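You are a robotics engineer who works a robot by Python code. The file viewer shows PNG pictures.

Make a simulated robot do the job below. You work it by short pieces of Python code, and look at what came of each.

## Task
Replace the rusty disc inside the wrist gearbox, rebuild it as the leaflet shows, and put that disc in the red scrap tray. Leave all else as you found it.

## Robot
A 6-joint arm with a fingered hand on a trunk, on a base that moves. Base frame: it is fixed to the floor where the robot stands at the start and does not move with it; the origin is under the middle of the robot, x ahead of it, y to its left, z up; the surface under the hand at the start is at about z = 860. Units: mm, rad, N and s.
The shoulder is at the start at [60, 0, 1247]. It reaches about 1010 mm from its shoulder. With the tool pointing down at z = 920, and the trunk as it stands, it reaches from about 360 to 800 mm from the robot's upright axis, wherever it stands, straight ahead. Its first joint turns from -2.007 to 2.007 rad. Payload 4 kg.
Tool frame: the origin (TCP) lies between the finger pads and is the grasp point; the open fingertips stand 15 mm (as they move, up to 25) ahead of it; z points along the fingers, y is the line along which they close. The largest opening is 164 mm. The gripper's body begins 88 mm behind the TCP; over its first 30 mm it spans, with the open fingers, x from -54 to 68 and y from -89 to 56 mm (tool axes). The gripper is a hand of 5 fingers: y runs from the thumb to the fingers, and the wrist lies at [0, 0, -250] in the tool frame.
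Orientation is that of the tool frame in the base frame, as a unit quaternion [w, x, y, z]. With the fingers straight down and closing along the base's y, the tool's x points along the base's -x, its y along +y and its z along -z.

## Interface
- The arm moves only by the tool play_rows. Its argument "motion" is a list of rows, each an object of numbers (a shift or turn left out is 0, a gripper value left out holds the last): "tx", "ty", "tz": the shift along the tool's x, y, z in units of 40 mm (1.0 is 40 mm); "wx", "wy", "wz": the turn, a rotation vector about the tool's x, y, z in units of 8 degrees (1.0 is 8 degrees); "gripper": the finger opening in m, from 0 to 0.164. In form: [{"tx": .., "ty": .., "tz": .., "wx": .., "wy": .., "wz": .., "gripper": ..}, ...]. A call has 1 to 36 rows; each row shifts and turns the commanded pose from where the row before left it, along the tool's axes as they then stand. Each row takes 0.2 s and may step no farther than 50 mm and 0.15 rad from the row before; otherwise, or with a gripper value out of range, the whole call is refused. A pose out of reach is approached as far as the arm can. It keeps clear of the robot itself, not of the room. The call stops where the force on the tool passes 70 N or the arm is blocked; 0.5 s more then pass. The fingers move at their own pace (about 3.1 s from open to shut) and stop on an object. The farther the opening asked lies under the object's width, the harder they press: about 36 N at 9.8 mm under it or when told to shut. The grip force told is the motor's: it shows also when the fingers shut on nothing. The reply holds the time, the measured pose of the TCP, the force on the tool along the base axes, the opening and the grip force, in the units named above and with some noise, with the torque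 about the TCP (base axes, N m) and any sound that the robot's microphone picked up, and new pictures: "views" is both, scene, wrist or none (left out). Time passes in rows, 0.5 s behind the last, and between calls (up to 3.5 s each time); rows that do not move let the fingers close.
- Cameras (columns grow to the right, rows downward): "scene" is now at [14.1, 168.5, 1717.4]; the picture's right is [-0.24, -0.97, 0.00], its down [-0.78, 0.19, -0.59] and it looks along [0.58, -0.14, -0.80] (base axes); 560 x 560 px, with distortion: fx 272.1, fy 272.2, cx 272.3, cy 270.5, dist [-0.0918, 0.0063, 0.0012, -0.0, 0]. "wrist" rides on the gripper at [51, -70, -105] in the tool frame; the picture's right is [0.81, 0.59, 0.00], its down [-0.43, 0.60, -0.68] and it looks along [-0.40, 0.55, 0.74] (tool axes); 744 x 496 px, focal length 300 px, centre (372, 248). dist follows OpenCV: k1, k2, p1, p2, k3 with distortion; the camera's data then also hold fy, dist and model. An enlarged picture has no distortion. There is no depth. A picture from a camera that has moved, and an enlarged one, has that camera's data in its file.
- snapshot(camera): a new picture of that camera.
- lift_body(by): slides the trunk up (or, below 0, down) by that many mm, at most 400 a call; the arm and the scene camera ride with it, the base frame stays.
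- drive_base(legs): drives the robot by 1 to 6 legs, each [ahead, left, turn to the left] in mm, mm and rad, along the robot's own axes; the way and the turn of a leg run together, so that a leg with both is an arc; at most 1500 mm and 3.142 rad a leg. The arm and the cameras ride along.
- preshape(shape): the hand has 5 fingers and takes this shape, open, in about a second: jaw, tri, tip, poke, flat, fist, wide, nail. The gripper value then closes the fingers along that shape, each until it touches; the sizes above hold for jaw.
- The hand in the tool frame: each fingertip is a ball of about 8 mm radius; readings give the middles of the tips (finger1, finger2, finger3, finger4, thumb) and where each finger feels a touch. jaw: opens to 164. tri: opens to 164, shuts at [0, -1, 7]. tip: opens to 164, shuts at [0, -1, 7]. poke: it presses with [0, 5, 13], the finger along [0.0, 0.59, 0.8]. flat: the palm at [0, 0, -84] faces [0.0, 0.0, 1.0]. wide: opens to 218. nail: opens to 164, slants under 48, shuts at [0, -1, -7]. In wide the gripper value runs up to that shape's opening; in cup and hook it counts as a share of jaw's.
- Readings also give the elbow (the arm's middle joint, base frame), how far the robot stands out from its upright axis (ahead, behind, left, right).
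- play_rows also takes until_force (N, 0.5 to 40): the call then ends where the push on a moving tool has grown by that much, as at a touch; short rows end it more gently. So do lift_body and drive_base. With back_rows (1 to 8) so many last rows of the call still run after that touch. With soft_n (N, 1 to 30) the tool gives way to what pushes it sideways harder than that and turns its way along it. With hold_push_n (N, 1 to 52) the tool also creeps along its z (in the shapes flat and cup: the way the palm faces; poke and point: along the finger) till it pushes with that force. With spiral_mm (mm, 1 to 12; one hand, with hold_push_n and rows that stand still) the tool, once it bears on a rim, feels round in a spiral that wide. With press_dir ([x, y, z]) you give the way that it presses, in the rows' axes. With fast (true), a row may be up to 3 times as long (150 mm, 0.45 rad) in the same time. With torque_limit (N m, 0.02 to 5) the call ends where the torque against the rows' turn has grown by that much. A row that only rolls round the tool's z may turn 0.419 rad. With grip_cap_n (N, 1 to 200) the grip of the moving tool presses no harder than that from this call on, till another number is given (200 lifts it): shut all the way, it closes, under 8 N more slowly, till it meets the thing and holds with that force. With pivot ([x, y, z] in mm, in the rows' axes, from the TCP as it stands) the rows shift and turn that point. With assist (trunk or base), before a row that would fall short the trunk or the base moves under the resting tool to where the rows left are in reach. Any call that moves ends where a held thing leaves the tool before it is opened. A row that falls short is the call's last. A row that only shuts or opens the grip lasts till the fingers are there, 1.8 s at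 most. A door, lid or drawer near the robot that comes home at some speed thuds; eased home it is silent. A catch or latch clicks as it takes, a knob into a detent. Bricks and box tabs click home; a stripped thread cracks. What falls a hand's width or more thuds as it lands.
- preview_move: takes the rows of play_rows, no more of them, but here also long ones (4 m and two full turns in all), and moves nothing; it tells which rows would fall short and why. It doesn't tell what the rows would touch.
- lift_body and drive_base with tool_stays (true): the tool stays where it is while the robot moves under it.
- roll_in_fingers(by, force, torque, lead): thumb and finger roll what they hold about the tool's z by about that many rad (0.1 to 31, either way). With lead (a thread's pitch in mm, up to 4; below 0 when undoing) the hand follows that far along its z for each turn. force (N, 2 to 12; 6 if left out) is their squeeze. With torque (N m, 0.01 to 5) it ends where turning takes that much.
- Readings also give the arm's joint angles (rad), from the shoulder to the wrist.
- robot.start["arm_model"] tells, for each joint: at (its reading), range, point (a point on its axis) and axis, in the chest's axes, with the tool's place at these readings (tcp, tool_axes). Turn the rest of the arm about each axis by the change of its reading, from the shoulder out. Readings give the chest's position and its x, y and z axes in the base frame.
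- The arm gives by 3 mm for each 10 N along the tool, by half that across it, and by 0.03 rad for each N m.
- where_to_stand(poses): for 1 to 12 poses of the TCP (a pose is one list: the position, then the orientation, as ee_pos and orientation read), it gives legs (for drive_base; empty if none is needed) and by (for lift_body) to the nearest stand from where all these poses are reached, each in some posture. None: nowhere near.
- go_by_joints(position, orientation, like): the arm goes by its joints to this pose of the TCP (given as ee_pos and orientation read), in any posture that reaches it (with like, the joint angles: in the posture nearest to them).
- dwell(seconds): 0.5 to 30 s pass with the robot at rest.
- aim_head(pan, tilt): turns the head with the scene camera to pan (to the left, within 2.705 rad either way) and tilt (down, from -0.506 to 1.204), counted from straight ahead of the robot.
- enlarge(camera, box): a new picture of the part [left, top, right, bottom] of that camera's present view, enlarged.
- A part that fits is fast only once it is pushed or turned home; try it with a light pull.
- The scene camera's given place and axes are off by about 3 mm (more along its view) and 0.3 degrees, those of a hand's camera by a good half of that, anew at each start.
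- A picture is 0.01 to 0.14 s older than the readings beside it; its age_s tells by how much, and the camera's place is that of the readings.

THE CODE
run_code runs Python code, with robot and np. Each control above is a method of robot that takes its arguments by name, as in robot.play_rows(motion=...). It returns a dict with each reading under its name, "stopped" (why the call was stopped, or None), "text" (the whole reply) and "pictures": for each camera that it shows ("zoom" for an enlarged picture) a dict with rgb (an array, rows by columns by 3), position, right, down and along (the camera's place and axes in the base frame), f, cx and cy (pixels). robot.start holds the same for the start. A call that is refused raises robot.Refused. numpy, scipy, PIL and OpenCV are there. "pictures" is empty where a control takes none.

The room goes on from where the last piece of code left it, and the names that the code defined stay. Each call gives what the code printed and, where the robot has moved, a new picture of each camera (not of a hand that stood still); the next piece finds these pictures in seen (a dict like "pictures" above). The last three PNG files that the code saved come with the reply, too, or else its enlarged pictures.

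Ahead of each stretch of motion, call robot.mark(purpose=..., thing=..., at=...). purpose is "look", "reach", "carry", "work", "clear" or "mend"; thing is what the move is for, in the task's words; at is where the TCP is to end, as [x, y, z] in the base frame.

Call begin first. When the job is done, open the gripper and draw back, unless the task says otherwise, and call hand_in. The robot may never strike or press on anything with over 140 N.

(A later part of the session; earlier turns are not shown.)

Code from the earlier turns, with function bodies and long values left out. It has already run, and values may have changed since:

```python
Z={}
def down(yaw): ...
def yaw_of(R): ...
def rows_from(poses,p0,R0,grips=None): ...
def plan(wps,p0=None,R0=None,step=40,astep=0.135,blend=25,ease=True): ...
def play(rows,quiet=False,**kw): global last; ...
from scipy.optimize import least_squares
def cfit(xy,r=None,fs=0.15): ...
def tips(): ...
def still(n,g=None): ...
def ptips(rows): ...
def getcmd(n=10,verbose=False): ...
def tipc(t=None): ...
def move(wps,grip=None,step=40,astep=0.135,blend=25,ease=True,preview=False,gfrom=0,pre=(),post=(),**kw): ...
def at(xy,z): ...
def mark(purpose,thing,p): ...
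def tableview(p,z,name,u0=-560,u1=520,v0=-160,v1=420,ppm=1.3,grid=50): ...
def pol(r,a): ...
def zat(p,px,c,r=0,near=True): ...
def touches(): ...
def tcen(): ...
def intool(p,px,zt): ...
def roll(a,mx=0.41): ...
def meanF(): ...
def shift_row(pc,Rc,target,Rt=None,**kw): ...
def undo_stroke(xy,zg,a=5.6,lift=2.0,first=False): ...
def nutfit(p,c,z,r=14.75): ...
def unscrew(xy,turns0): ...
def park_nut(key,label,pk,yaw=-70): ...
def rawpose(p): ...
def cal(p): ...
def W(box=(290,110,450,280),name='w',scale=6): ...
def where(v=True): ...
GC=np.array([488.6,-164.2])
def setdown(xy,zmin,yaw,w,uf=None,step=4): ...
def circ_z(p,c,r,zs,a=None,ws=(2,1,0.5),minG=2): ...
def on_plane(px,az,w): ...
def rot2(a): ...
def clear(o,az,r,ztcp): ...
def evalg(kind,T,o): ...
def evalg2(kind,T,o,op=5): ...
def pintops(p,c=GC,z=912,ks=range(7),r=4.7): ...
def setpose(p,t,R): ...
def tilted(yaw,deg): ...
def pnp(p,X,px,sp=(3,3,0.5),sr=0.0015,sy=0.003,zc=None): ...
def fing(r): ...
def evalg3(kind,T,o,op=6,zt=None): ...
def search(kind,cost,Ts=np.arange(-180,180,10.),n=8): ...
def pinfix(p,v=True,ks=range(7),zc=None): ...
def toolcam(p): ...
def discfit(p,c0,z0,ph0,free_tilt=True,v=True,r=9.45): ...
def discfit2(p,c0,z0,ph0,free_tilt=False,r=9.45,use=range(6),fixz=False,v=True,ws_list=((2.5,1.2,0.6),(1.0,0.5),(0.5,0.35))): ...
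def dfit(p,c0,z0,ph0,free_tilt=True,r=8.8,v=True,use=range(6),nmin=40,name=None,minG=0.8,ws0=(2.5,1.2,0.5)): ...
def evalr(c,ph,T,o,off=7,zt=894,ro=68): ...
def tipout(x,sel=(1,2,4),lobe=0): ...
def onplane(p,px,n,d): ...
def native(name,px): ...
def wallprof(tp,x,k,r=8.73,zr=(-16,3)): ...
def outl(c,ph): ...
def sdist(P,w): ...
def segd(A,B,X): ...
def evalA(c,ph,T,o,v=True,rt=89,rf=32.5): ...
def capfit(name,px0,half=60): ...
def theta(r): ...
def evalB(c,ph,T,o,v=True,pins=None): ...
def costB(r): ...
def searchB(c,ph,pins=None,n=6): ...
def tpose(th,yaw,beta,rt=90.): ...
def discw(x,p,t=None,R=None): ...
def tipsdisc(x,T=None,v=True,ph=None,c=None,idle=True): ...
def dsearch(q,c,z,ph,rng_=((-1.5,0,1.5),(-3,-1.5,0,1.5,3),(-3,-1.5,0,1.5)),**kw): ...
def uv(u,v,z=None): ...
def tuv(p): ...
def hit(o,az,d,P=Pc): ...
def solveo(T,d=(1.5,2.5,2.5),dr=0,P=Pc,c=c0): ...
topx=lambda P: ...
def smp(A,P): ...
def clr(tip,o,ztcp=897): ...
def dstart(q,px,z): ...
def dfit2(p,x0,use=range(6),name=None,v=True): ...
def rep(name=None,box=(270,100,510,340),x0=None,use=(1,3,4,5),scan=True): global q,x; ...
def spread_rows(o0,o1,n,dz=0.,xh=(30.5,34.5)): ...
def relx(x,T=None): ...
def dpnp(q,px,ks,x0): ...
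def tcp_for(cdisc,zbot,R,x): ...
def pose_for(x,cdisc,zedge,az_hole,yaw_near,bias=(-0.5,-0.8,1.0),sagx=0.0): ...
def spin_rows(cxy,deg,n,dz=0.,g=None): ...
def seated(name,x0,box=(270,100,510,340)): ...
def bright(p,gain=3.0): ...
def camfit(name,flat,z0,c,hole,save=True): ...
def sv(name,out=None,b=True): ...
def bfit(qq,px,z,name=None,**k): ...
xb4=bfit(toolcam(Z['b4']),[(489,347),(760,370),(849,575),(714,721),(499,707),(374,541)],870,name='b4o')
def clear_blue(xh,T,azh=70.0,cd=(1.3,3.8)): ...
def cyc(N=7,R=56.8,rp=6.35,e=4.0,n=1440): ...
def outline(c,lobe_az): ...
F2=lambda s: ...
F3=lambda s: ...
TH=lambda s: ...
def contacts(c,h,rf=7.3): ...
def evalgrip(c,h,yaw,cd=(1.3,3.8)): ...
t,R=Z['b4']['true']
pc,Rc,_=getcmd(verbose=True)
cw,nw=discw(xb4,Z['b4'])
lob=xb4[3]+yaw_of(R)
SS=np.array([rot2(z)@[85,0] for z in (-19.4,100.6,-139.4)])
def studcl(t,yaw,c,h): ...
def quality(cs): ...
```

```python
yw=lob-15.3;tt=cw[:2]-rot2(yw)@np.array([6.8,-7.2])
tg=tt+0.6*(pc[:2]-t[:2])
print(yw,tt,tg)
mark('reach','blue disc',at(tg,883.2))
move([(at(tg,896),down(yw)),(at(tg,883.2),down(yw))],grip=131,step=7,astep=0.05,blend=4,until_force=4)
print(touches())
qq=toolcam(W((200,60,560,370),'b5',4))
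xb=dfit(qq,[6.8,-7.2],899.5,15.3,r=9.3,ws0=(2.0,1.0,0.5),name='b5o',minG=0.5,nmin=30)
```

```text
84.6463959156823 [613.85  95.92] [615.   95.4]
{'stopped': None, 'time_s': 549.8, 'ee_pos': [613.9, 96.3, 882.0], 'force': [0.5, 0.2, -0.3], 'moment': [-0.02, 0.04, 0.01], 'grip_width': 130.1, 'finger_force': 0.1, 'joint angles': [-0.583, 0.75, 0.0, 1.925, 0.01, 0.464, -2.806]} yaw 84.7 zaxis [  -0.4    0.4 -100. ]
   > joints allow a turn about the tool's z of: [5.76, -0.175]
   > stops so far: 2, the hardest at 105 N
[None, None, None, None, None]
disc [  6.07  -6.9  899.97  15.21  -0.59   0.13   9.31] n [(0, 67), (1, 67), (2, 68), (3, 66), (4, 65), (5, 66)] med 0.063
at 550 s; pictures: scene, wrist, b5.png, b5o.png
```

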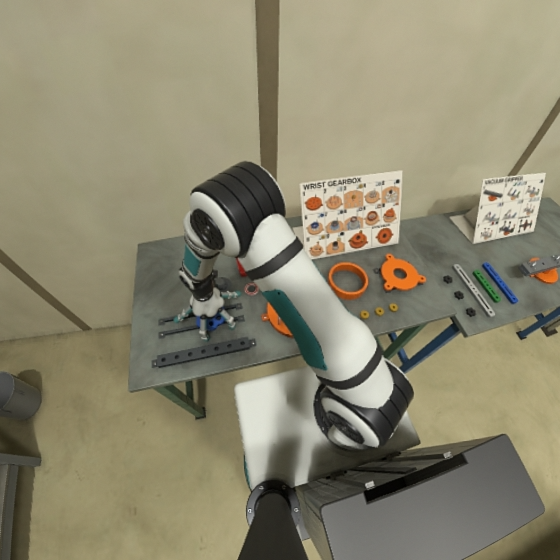

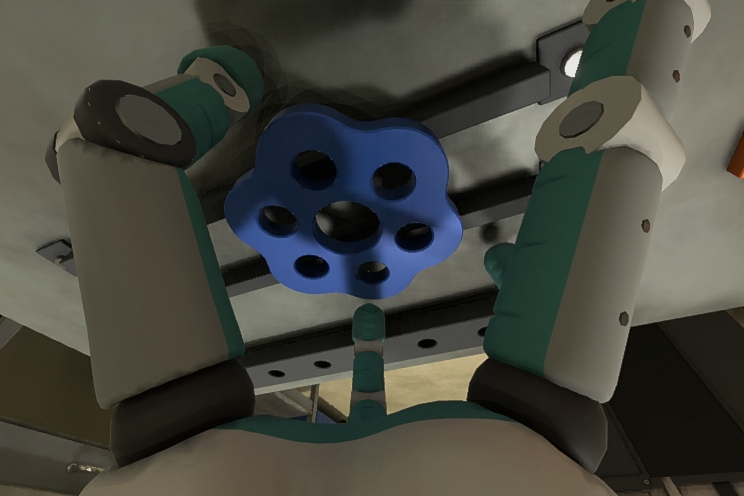

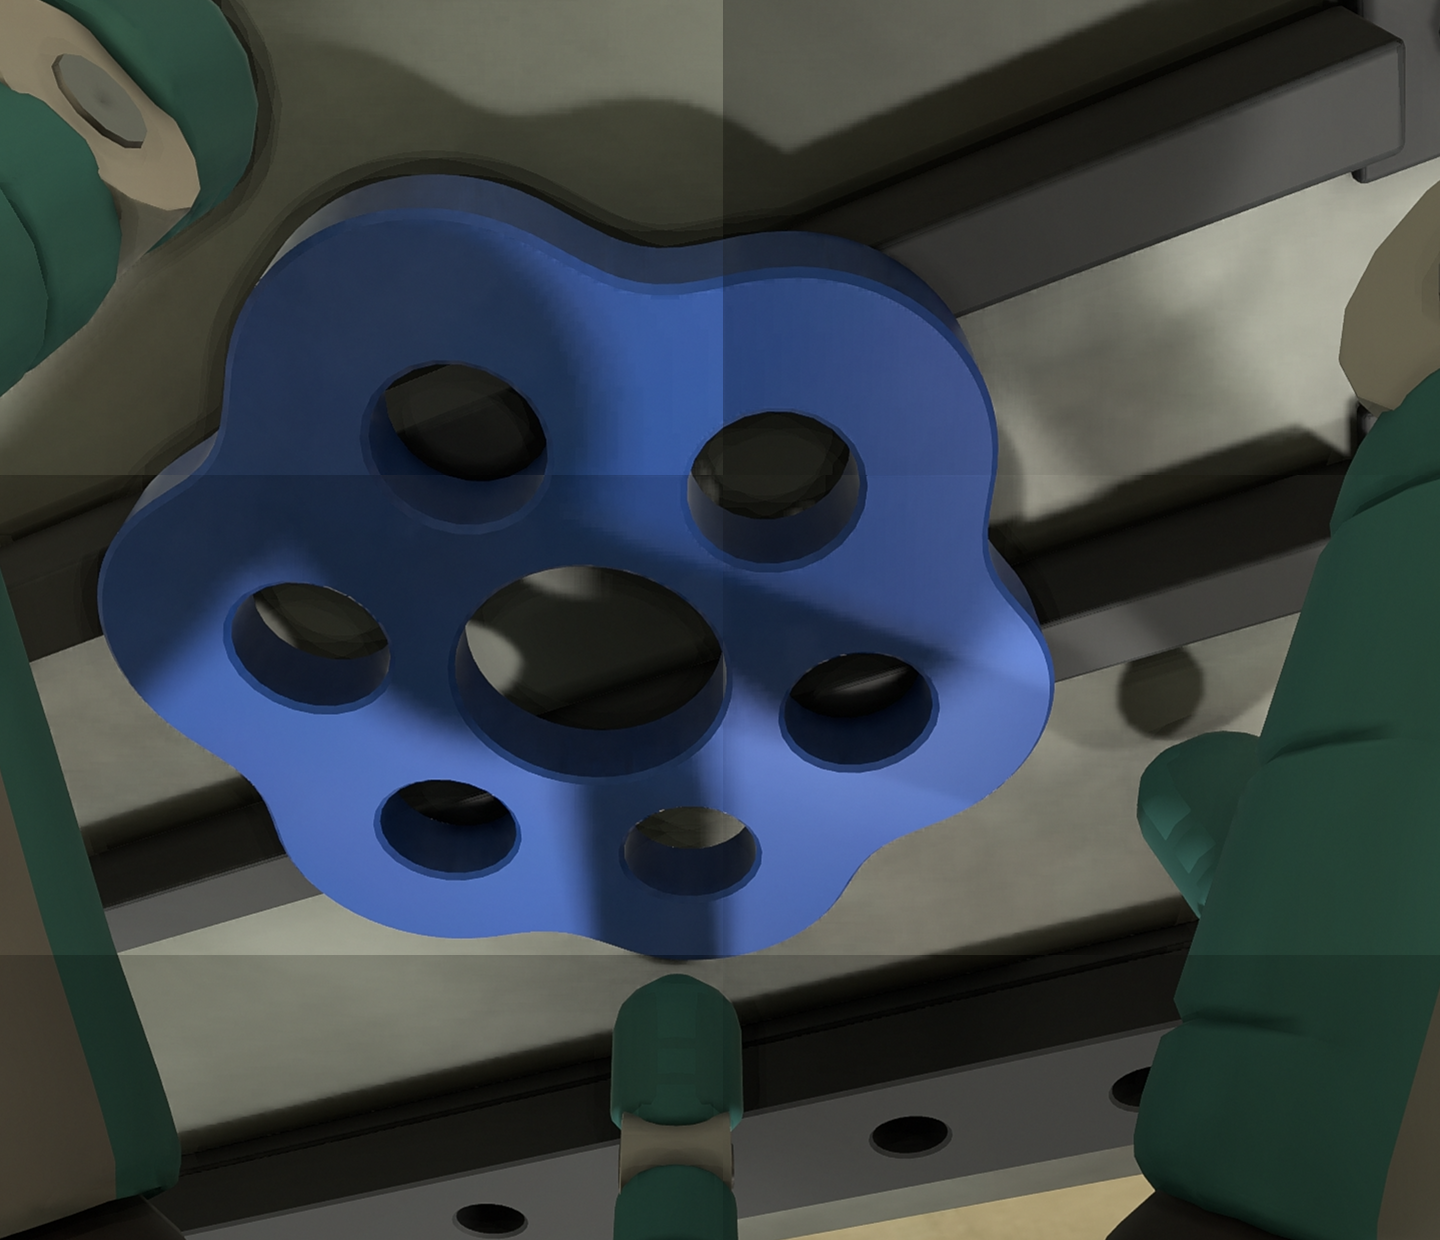

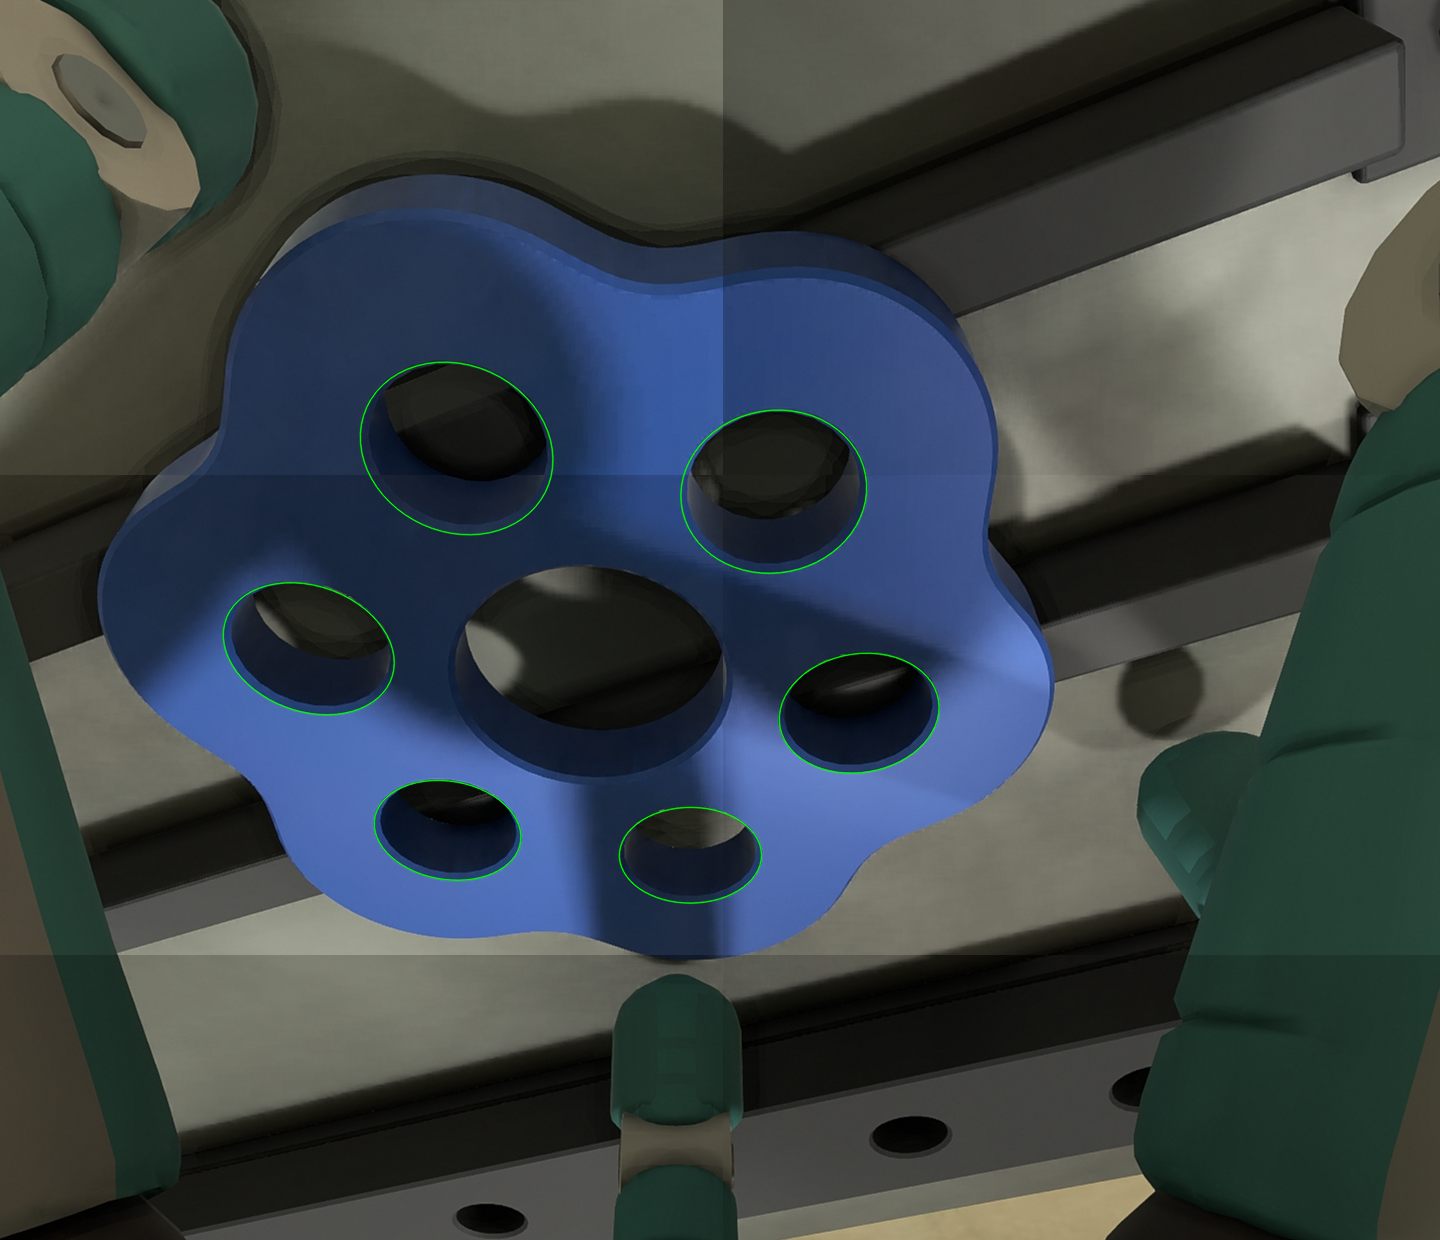

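```python
play([{'tz':-0.8/40,'gripper':0.0}]+still(9),grip_cap_n=16)
print(touches());print(getcmd()[2])
qq=toolcam(W((200,60,560,370),'b6',4))
xb=dfit(qq,xb[:2],xb[2]-0.8,xb[3],r=9.3,ws0=(2.5,1.2,0.5),name='b6o',minG=0.5,nmin=30)
```

```text
{'stopped': None, 'time_s': 553.4, 'ee_pos': [613.8, 96.2, 882.1], 'force': [1.8, 0.3, 0.3], 'moment': [0.01, -0.04, -0.04], 'grip_width': 98.1, 'finger_force': 16.1, 'joint angles': [-0.583, 0.75, 0.0, 1.927, 0.01, 0.464, -2.806]} yaw 84.7 zaxis [  -0.1    0.4 -100. ]
   > mean force: [0.88, 0.31, 0.0]
   > touch: [-, [26.8, 34.9, 6.7], [-27.3, 40.0, 7.5], -, [0.2, -60.3, 5.3]]
   > joints allow a turn about the tool's z of: [5.76, -0.175]
   > stops so far: 2, the hardest at 105 N
[None, [26.8, 34.9, 6.7], [-27.3, 40.0, 7.5], None, [0.2, -60.3, 5.3]]
[[ 90.99 -28.92   3.59]
 [ 27.76  39.02   6.68]
 [-30.97  43.89   6.78]
 [-96.97 -32.04   1.81]
 [  0.02 -64.02   5.72]]
disc [  6.03  -6.52 900.11  15.57  -0.49   0.14   9.32] n [(0, 67), (1, 68), (2, 68), (3, 65), (4, 65), (5, 64)] med 0.057
at 553 s; pictures: scene, wrist, b6.png, b6o.png
```

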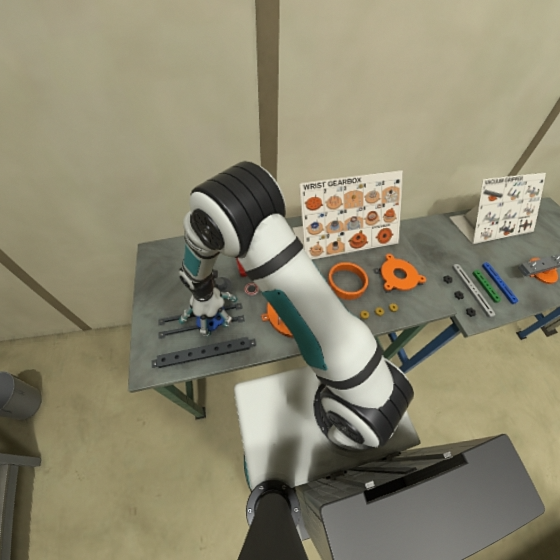

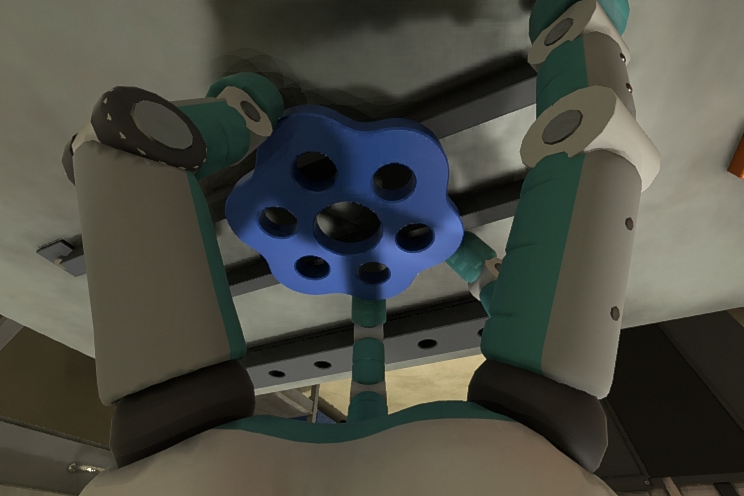

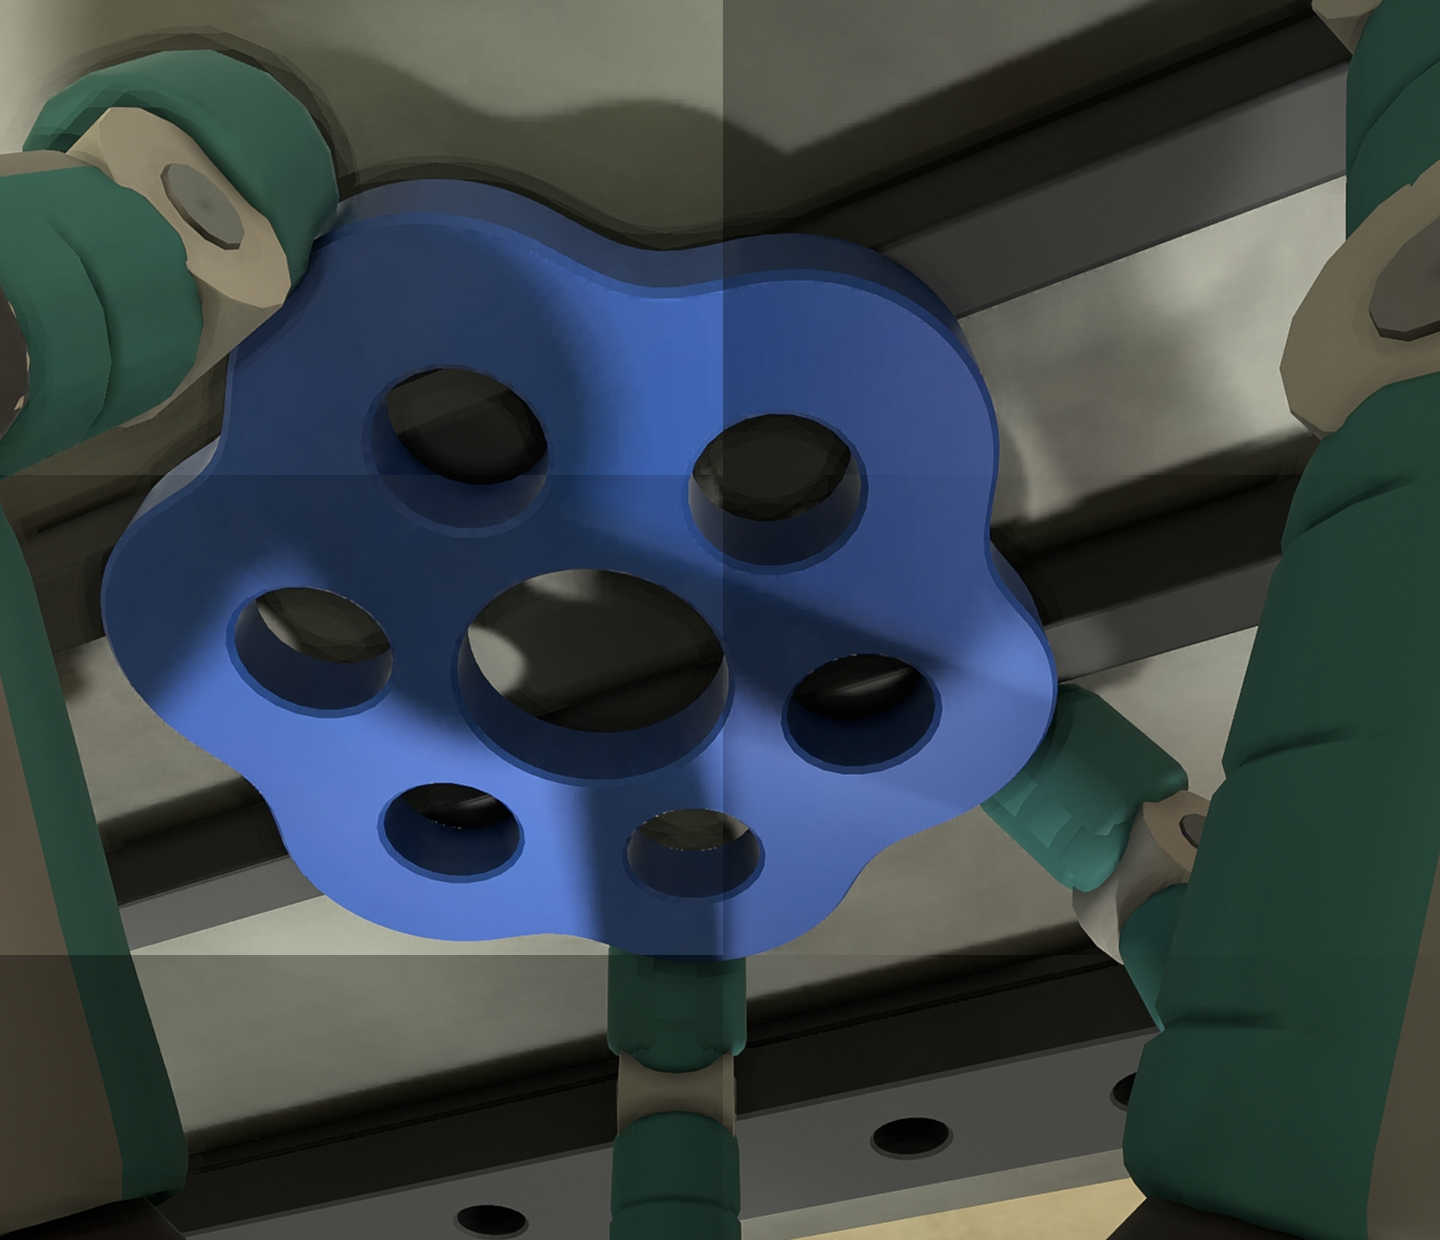

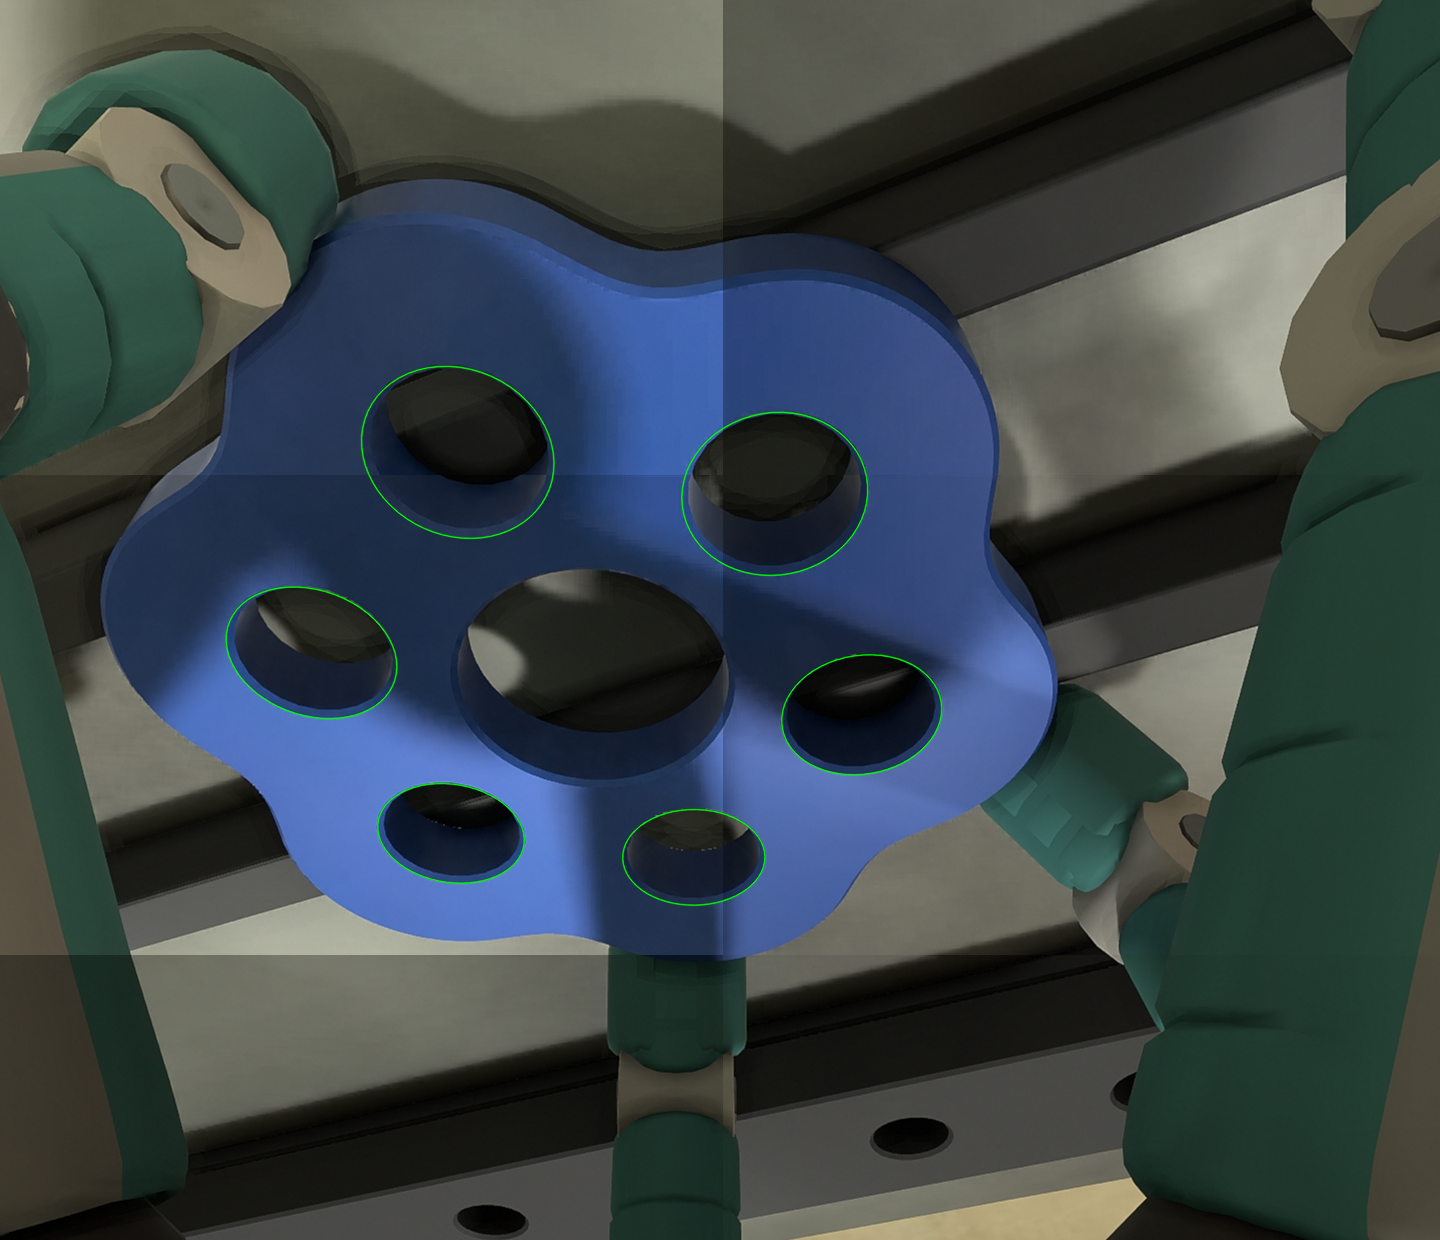

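```python
CD=np.array([1.45,3.7])
yg=70.3-xb[3];tg=GC+CD-rot2(yg)@xb[:2]+[0,1.0]
pc,Rc,_=getcmd()
mark('carry','blue disc',at(tg,901))
ps1,p0,R0=plan([(at(pc,896),Rc)],pc,Rc,step=5,ease=False)
ps2,_,_=plan([(at(pc,985),down(82)),(at(tg,985),down(yg)),(at(tg,950),down(yg))],ps1[-1][0],ps1[-1][1],step=22,blend=25)
ps3,_,_=plan([(at(tg,931),down(yg))],ps2[-1][0],ps2[-1][1],step=7)
rows=rows_from(ps1+ps2+ps3,p0,R0)+still(2)
print(len(rows),robot.preview_move(motion=rows)['text'])
```

```text
28 every row is in reach
fingertips at the last pose, as now bent (base frame): [[452.0, -252.0, 927.0], [433.0, -161.0, 924.0], [463.0, -110.0, 924.0], [563.0, -100.0, 929.0], [533.0, -198.0, 925.0]]
at 553 s; pictures: scene, wrist
```

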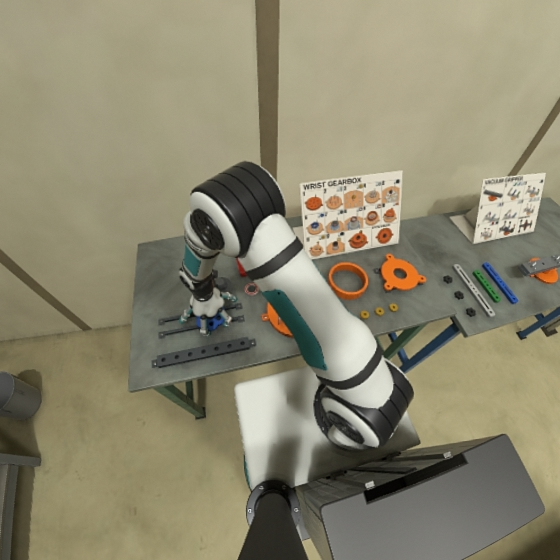

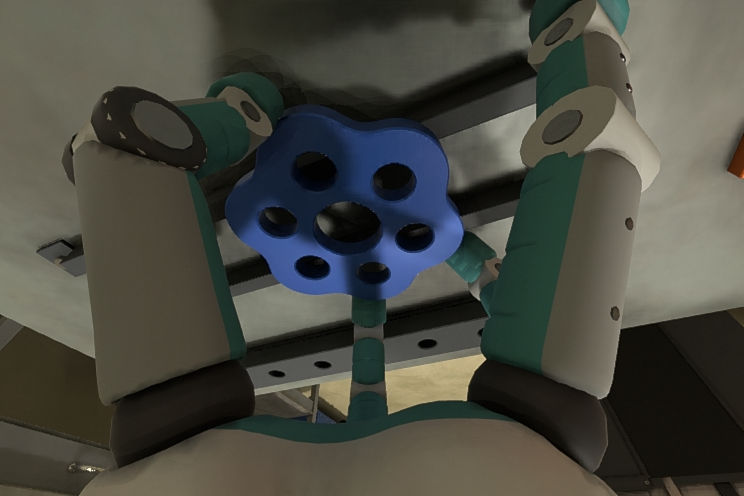

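```python
play(rows_from(ps1,p0,R0)+still(2))
print(touches())
qq=toolcam(W((200,60,560,370),'b7',4))
xb=dfit(qq,xb[:2],xb[2]-0.5,xb[3],r=9.3,ws0=(2.0,1.0,0.5),minG=0.5,nmin=30)
```

```text
{'stopped': None, 'time_s': 554.6, 'ee_pos': [614.5, 95.6, 896.5], 'force': [0.4, 1.7, -4.6], 'moment': [-0.03, 0.03, -0.02], 'grip_width': 97.5, 'finger_force': 16.3, 'joint angles': [-0.581, 0.717, 0.0, 1.939, 0.009, 0.485, -2.806]} yaw 84.7 zaxis [  -0.4    0.2 -100. ]
   > mean force: [0.0, -0.12, -4.16]
   > touch: [-, [26.1, 34.4, 6.7], [-26.9, 39.6, 7.2], -, [0.2, -59.4, 6.4]]
   > joints allow a turn about the tool's z of: [5.76, -0.175]
   > stops so far: 2, the hardest at 105 N
[None, [26.1, 34.4, 6.7], [-26.9, 39.6, 7.2], None, [0.2, -59.4, 6.4]]
disc [  5.65  -6.23 899.67  15.98  -0.62   0.32   9.32] n [(0, 68), (1, 66), (2, 70), (3, 64), (4, 59), (5, 68)] med 0.063
at 555 s; pictures: scene, wrist, b7.png
```

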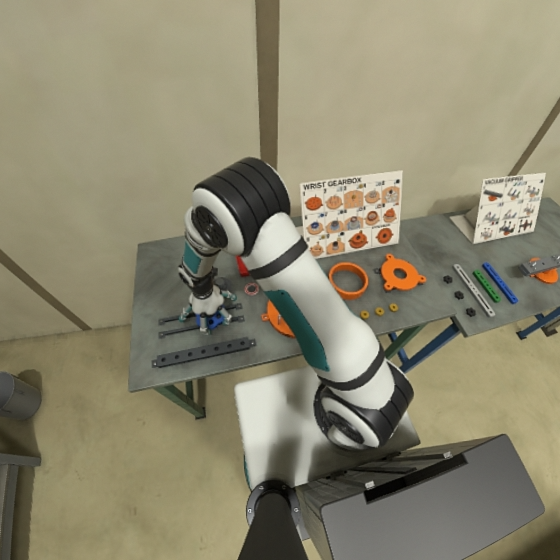

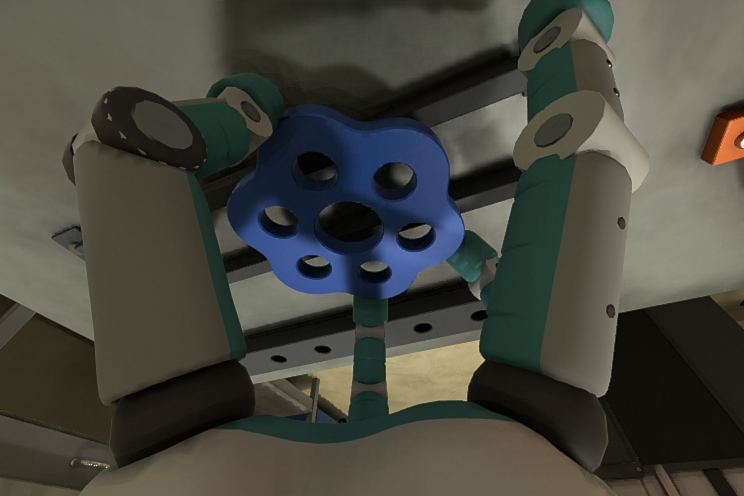

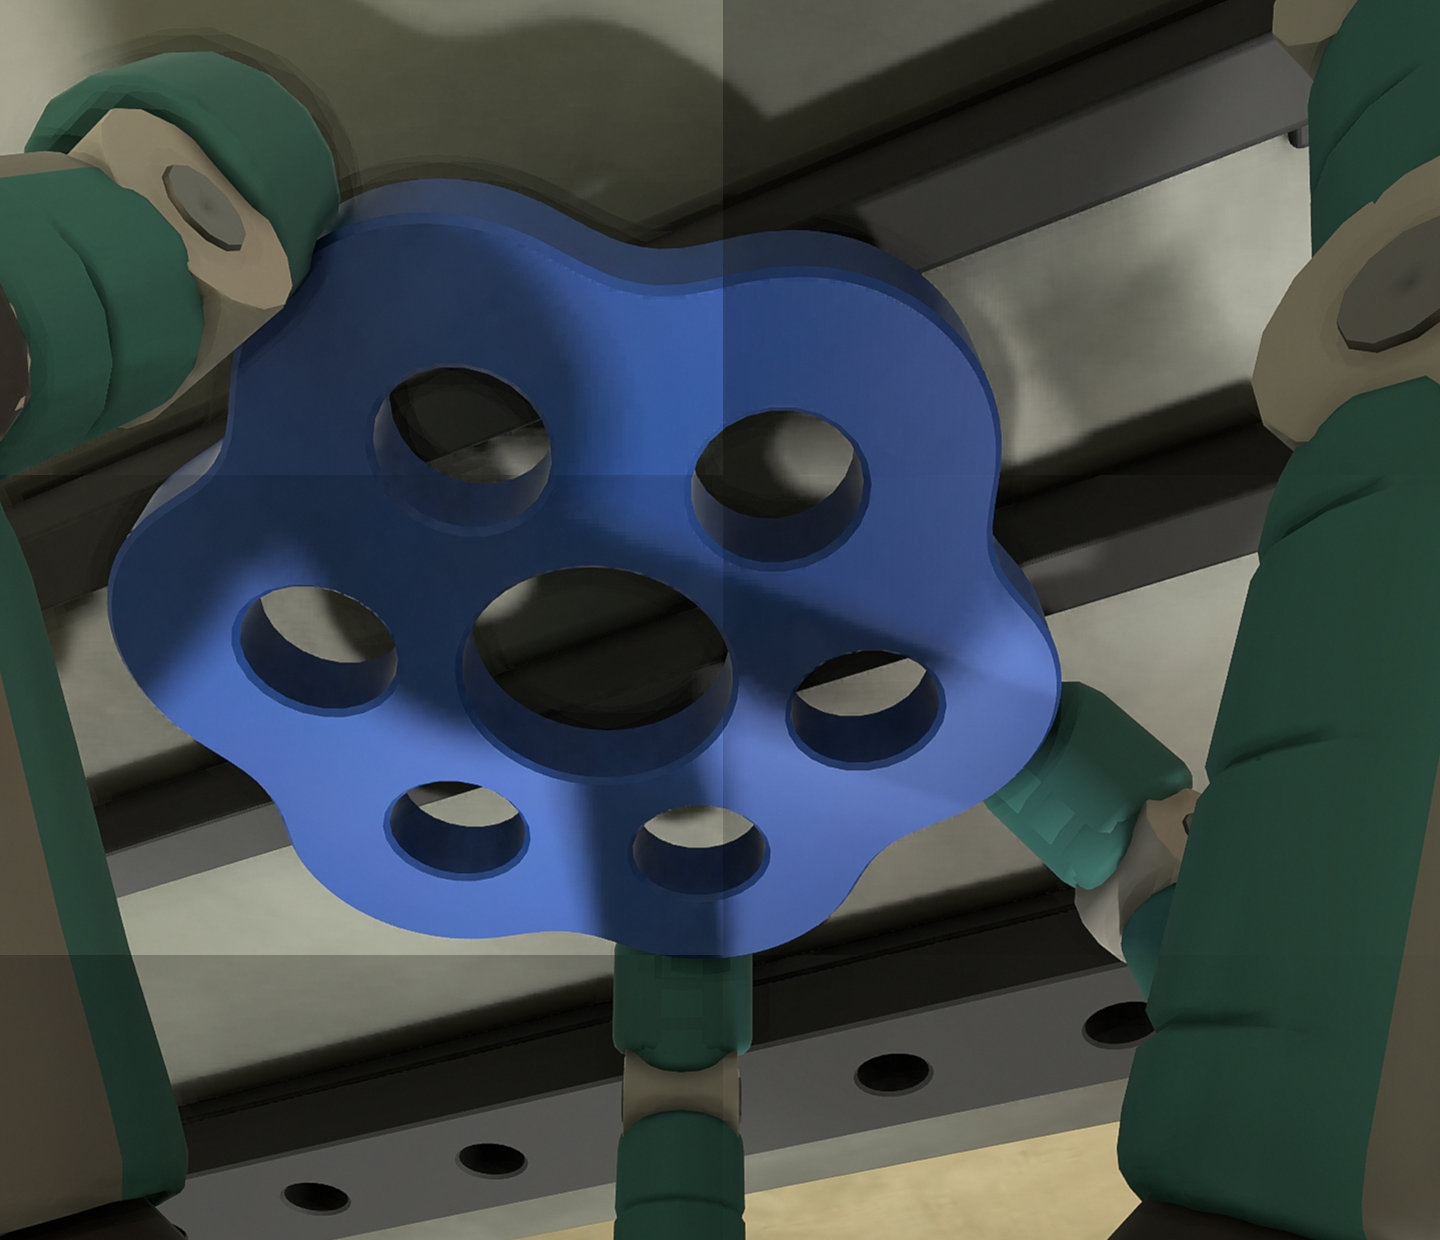

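```python
yg=70.3-16.5;tg=GC+CD-rot2(yg)@np.array([5.2,-6.1])+[0,1.0]
pc,Rc,_=getcmd()
ps2,p0,R0=plan([(at(pc,985),down(82)),(at(tg,985),down(yg)),(at(tg,948),down(yg))],pc,Rc,step=22,blend=25)
ps3,_,_=plan([(at(tg,931),down(yg))],ps2[-1][0],ps2[-1][1],step=7)
play(rows_from(ps2+ps3,p0,R0)+still(2))
print(touches())
p=W((200,20,560,340),'b8',4);qq=toolcam(p)
xb=dfit(qq,xb[:2],xb[2]-0.3,xb[3]+0.5,r=9.3,ws0=(2.0,1.0,0.5),minG=0.5,nmin=30)
pp=pinfix(p)
```

```text
{'stopped': None, 'time_s': 559.7, 'ee_pos': [481.6, -160.6, 929.8], 'force': [-0.1, 0.1, -5.1], 'moment': [-0.02, 0.05, -0.04], 'grip_width': 98.6, 'finger_force': 16.3, 'joint angles': [0.047, 0.447, 0.0, 2.349, 0.002, 0.342, -2.892]} yaw 53.9 zaxis [   0.2    0.1 -100. ]
   > mean force: [0.24, -0.38, -4.03]
   > touch: [-, [25.7, 35.0, 6.5], [-27.0, 40.0, 6.6], -, [-0.4, -58.6, 6.3]]
   > joints allow a turn about the tool's z of: [5.934, 0.0]
   > stops so far: 2, the hardest at 105 N
[None, [25.7, 35.0, 6.5], [-27.0, 40.0, 6.6], None, [-0.4, -58.6, 6.3]]
disc [  5.74  -6.17 898.57  16.01  -0.34   0.95   8.7 ] n [(0, 72), (1, 69), (2, 71), (3, 72), (4, 72), (5, 70)] med 0.024
pinfix n=4 rms 0.19 [ 482.18 -161.95  929.85] rel [-6.42  2.25] yaw 53.87 tilt [ 0.18 -0.04] moved [ 0.41 -2.21  0.11]
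at 560 s; pictures: scene, wrist, b8.png
```

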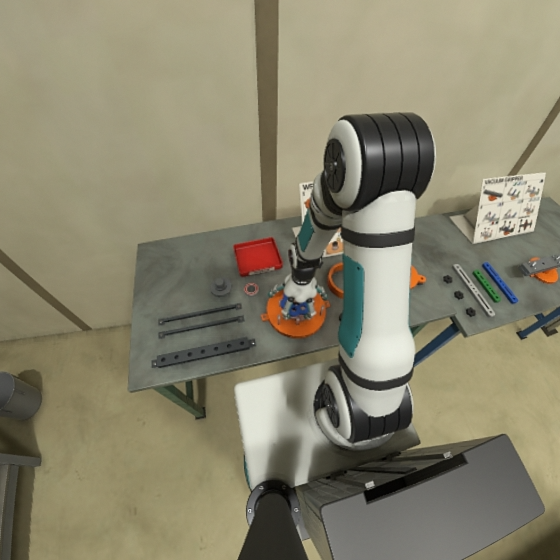

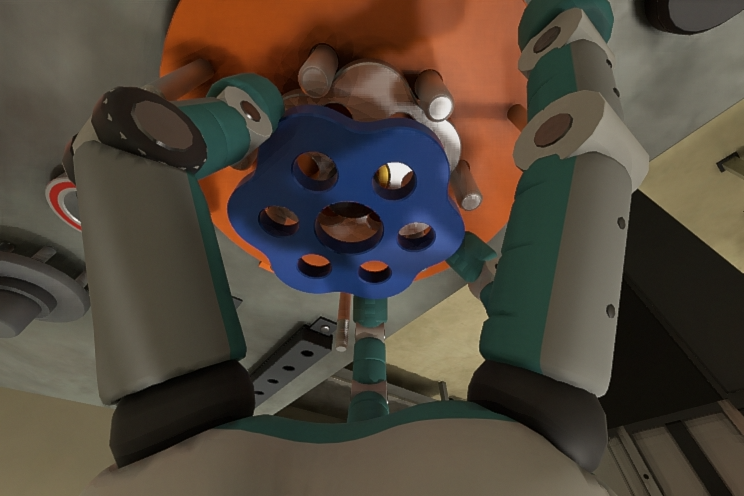

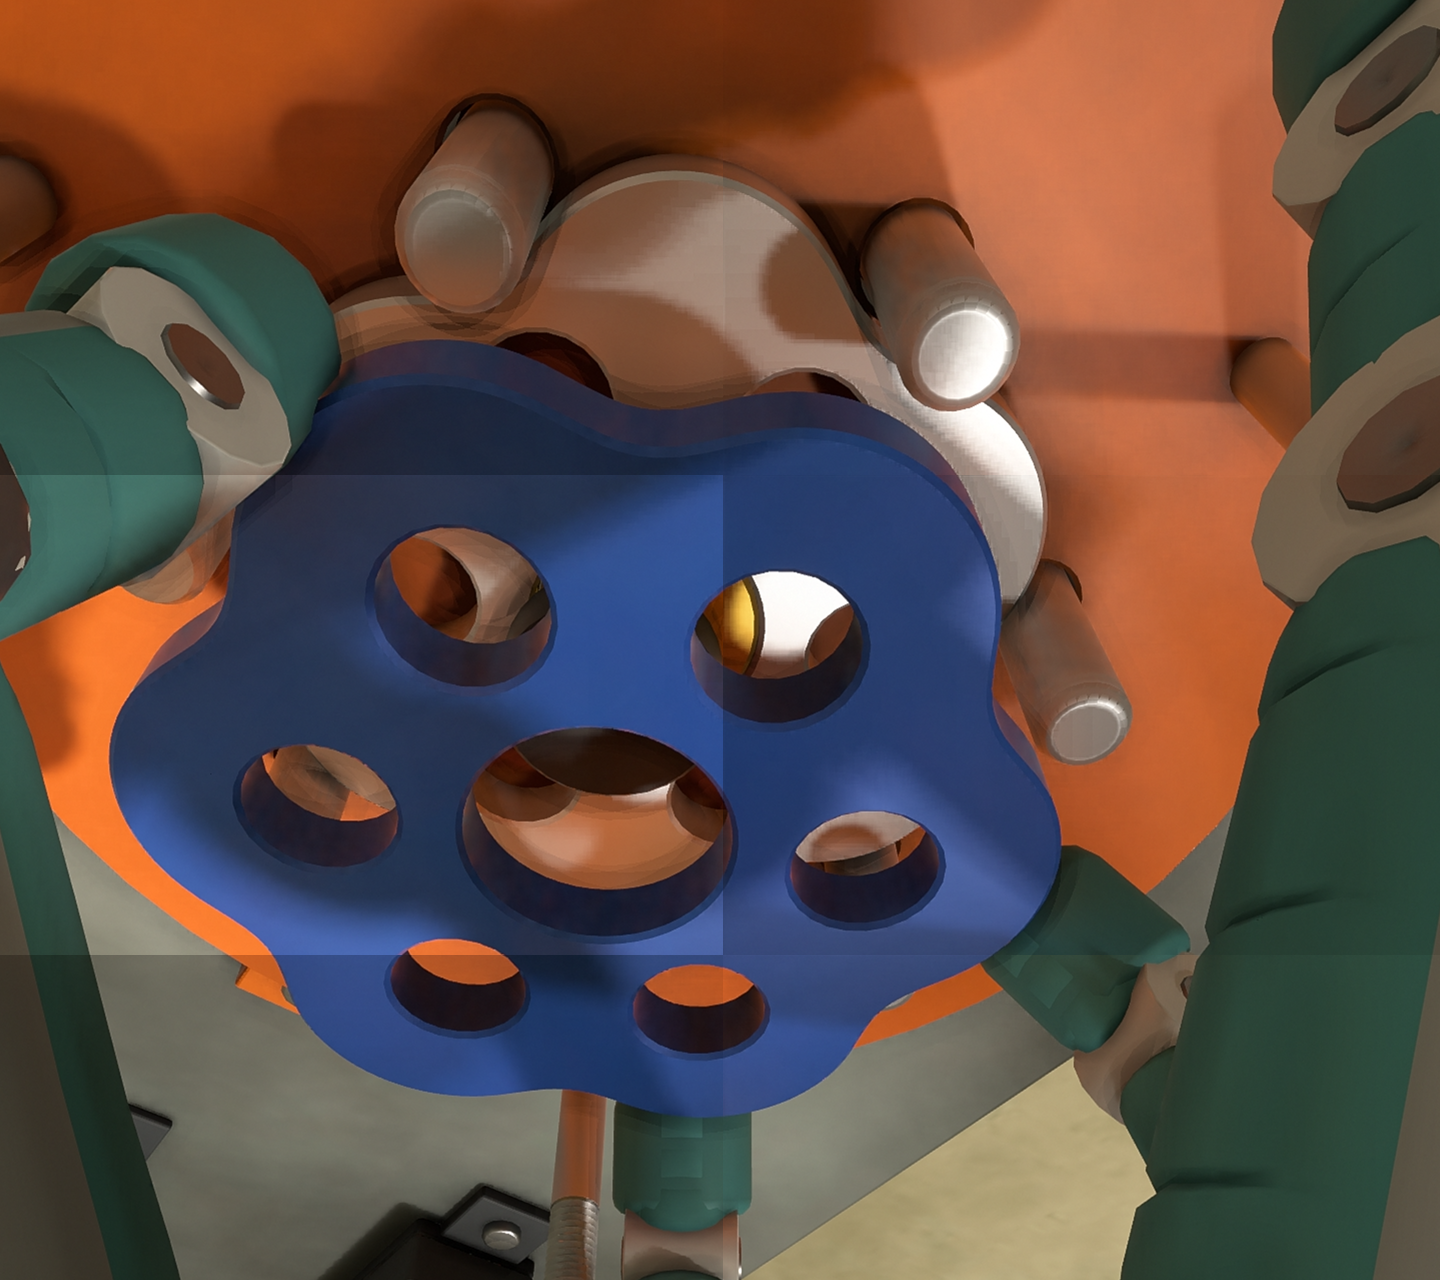

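```python
pc,Rc,_=getcmd(verbose=True)
t2=pc[:2]+[-0.3,0.35]
move([(at(t2,926),Rc),(at(t2,900.5),Rc)],step=3.2,blend=0,until_force=2.5)
print(touches())
p=W((200,20,560,340),'b9',4);qq=toolcam(p)
xb=dfit(qq,xb[:2],xb[2],xb[3],r=9.0,ws0=(2.0,1.0,0.5),minG=0.5,nmin=30)
pp=pinfix(p);cw,nw=discw(xb,pp);print(cw[:2]-GC,cw[2],nw*100,xb[3]+yaw_of(pp['true'][1]))
```

```text
cmd [ 481.84 -160.11  930.97] yaw 53.73 z [  -0.03    0.01 -100.  ] rms 0.26 10
{'stopped': "stopped in row 11: the force on the tool changed by as much as was asked; the commanded pose now lies on the row's line, as far along as the tool got", 'time_s': 562.7, 'ee_pos': [481.4, -158.8, 902.0], 'force': [-0.5, -0.9, -2.2], 'moment': [0.0, 0.04, -0.01], 'grip_width': 98.5, 'finger_force': 16.3, 'joint angles': [0.047, 0.532, 0.0, 2.332, 0.007, 0.274, -2.896]} yaw 53.9 zaxis [   0.2    0.1 -100. ]
   > touch: [-, [24.4, 34.4, 5.9], [-26.6, 39.9, 6.9], -, [-0.8, -58.4, 5.6]]
   > joints allow a turn about the tool's z of: [5.934, 0.0]
   > stops so far: 2, the hardest at 105 N
   > stopped in row 11: the force on the tool changed by as much as was asked; the commanded pose now lies on the row's line, as far along as the tool got
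[None, [24.4, 34.4, 5.9], [-26.6, 39.9, 6.9], None, [-0.8, -58.4, 5.6]]
disc [  5.67  -6.21 898.65  16.05  -0.21   0.52   8.68] n [(0, 70), (1, 72), (2, 72), (3, 72), (4, 72), (5, 72)] med 0.026
pinfix n=6 rms 0.17 [ 481.45 -160.91  901.44] rel [-7.15  3.29] yaw 53.83 tilt [0.04 0.16] moved [-0.2  -2.15  0.08]
[1.22 4.2 ] 900.1000329550883 [  0.1    0.38 100.  ] 69.87670142704395
at 563 s; pictures: scene, wrist, b9.png
```

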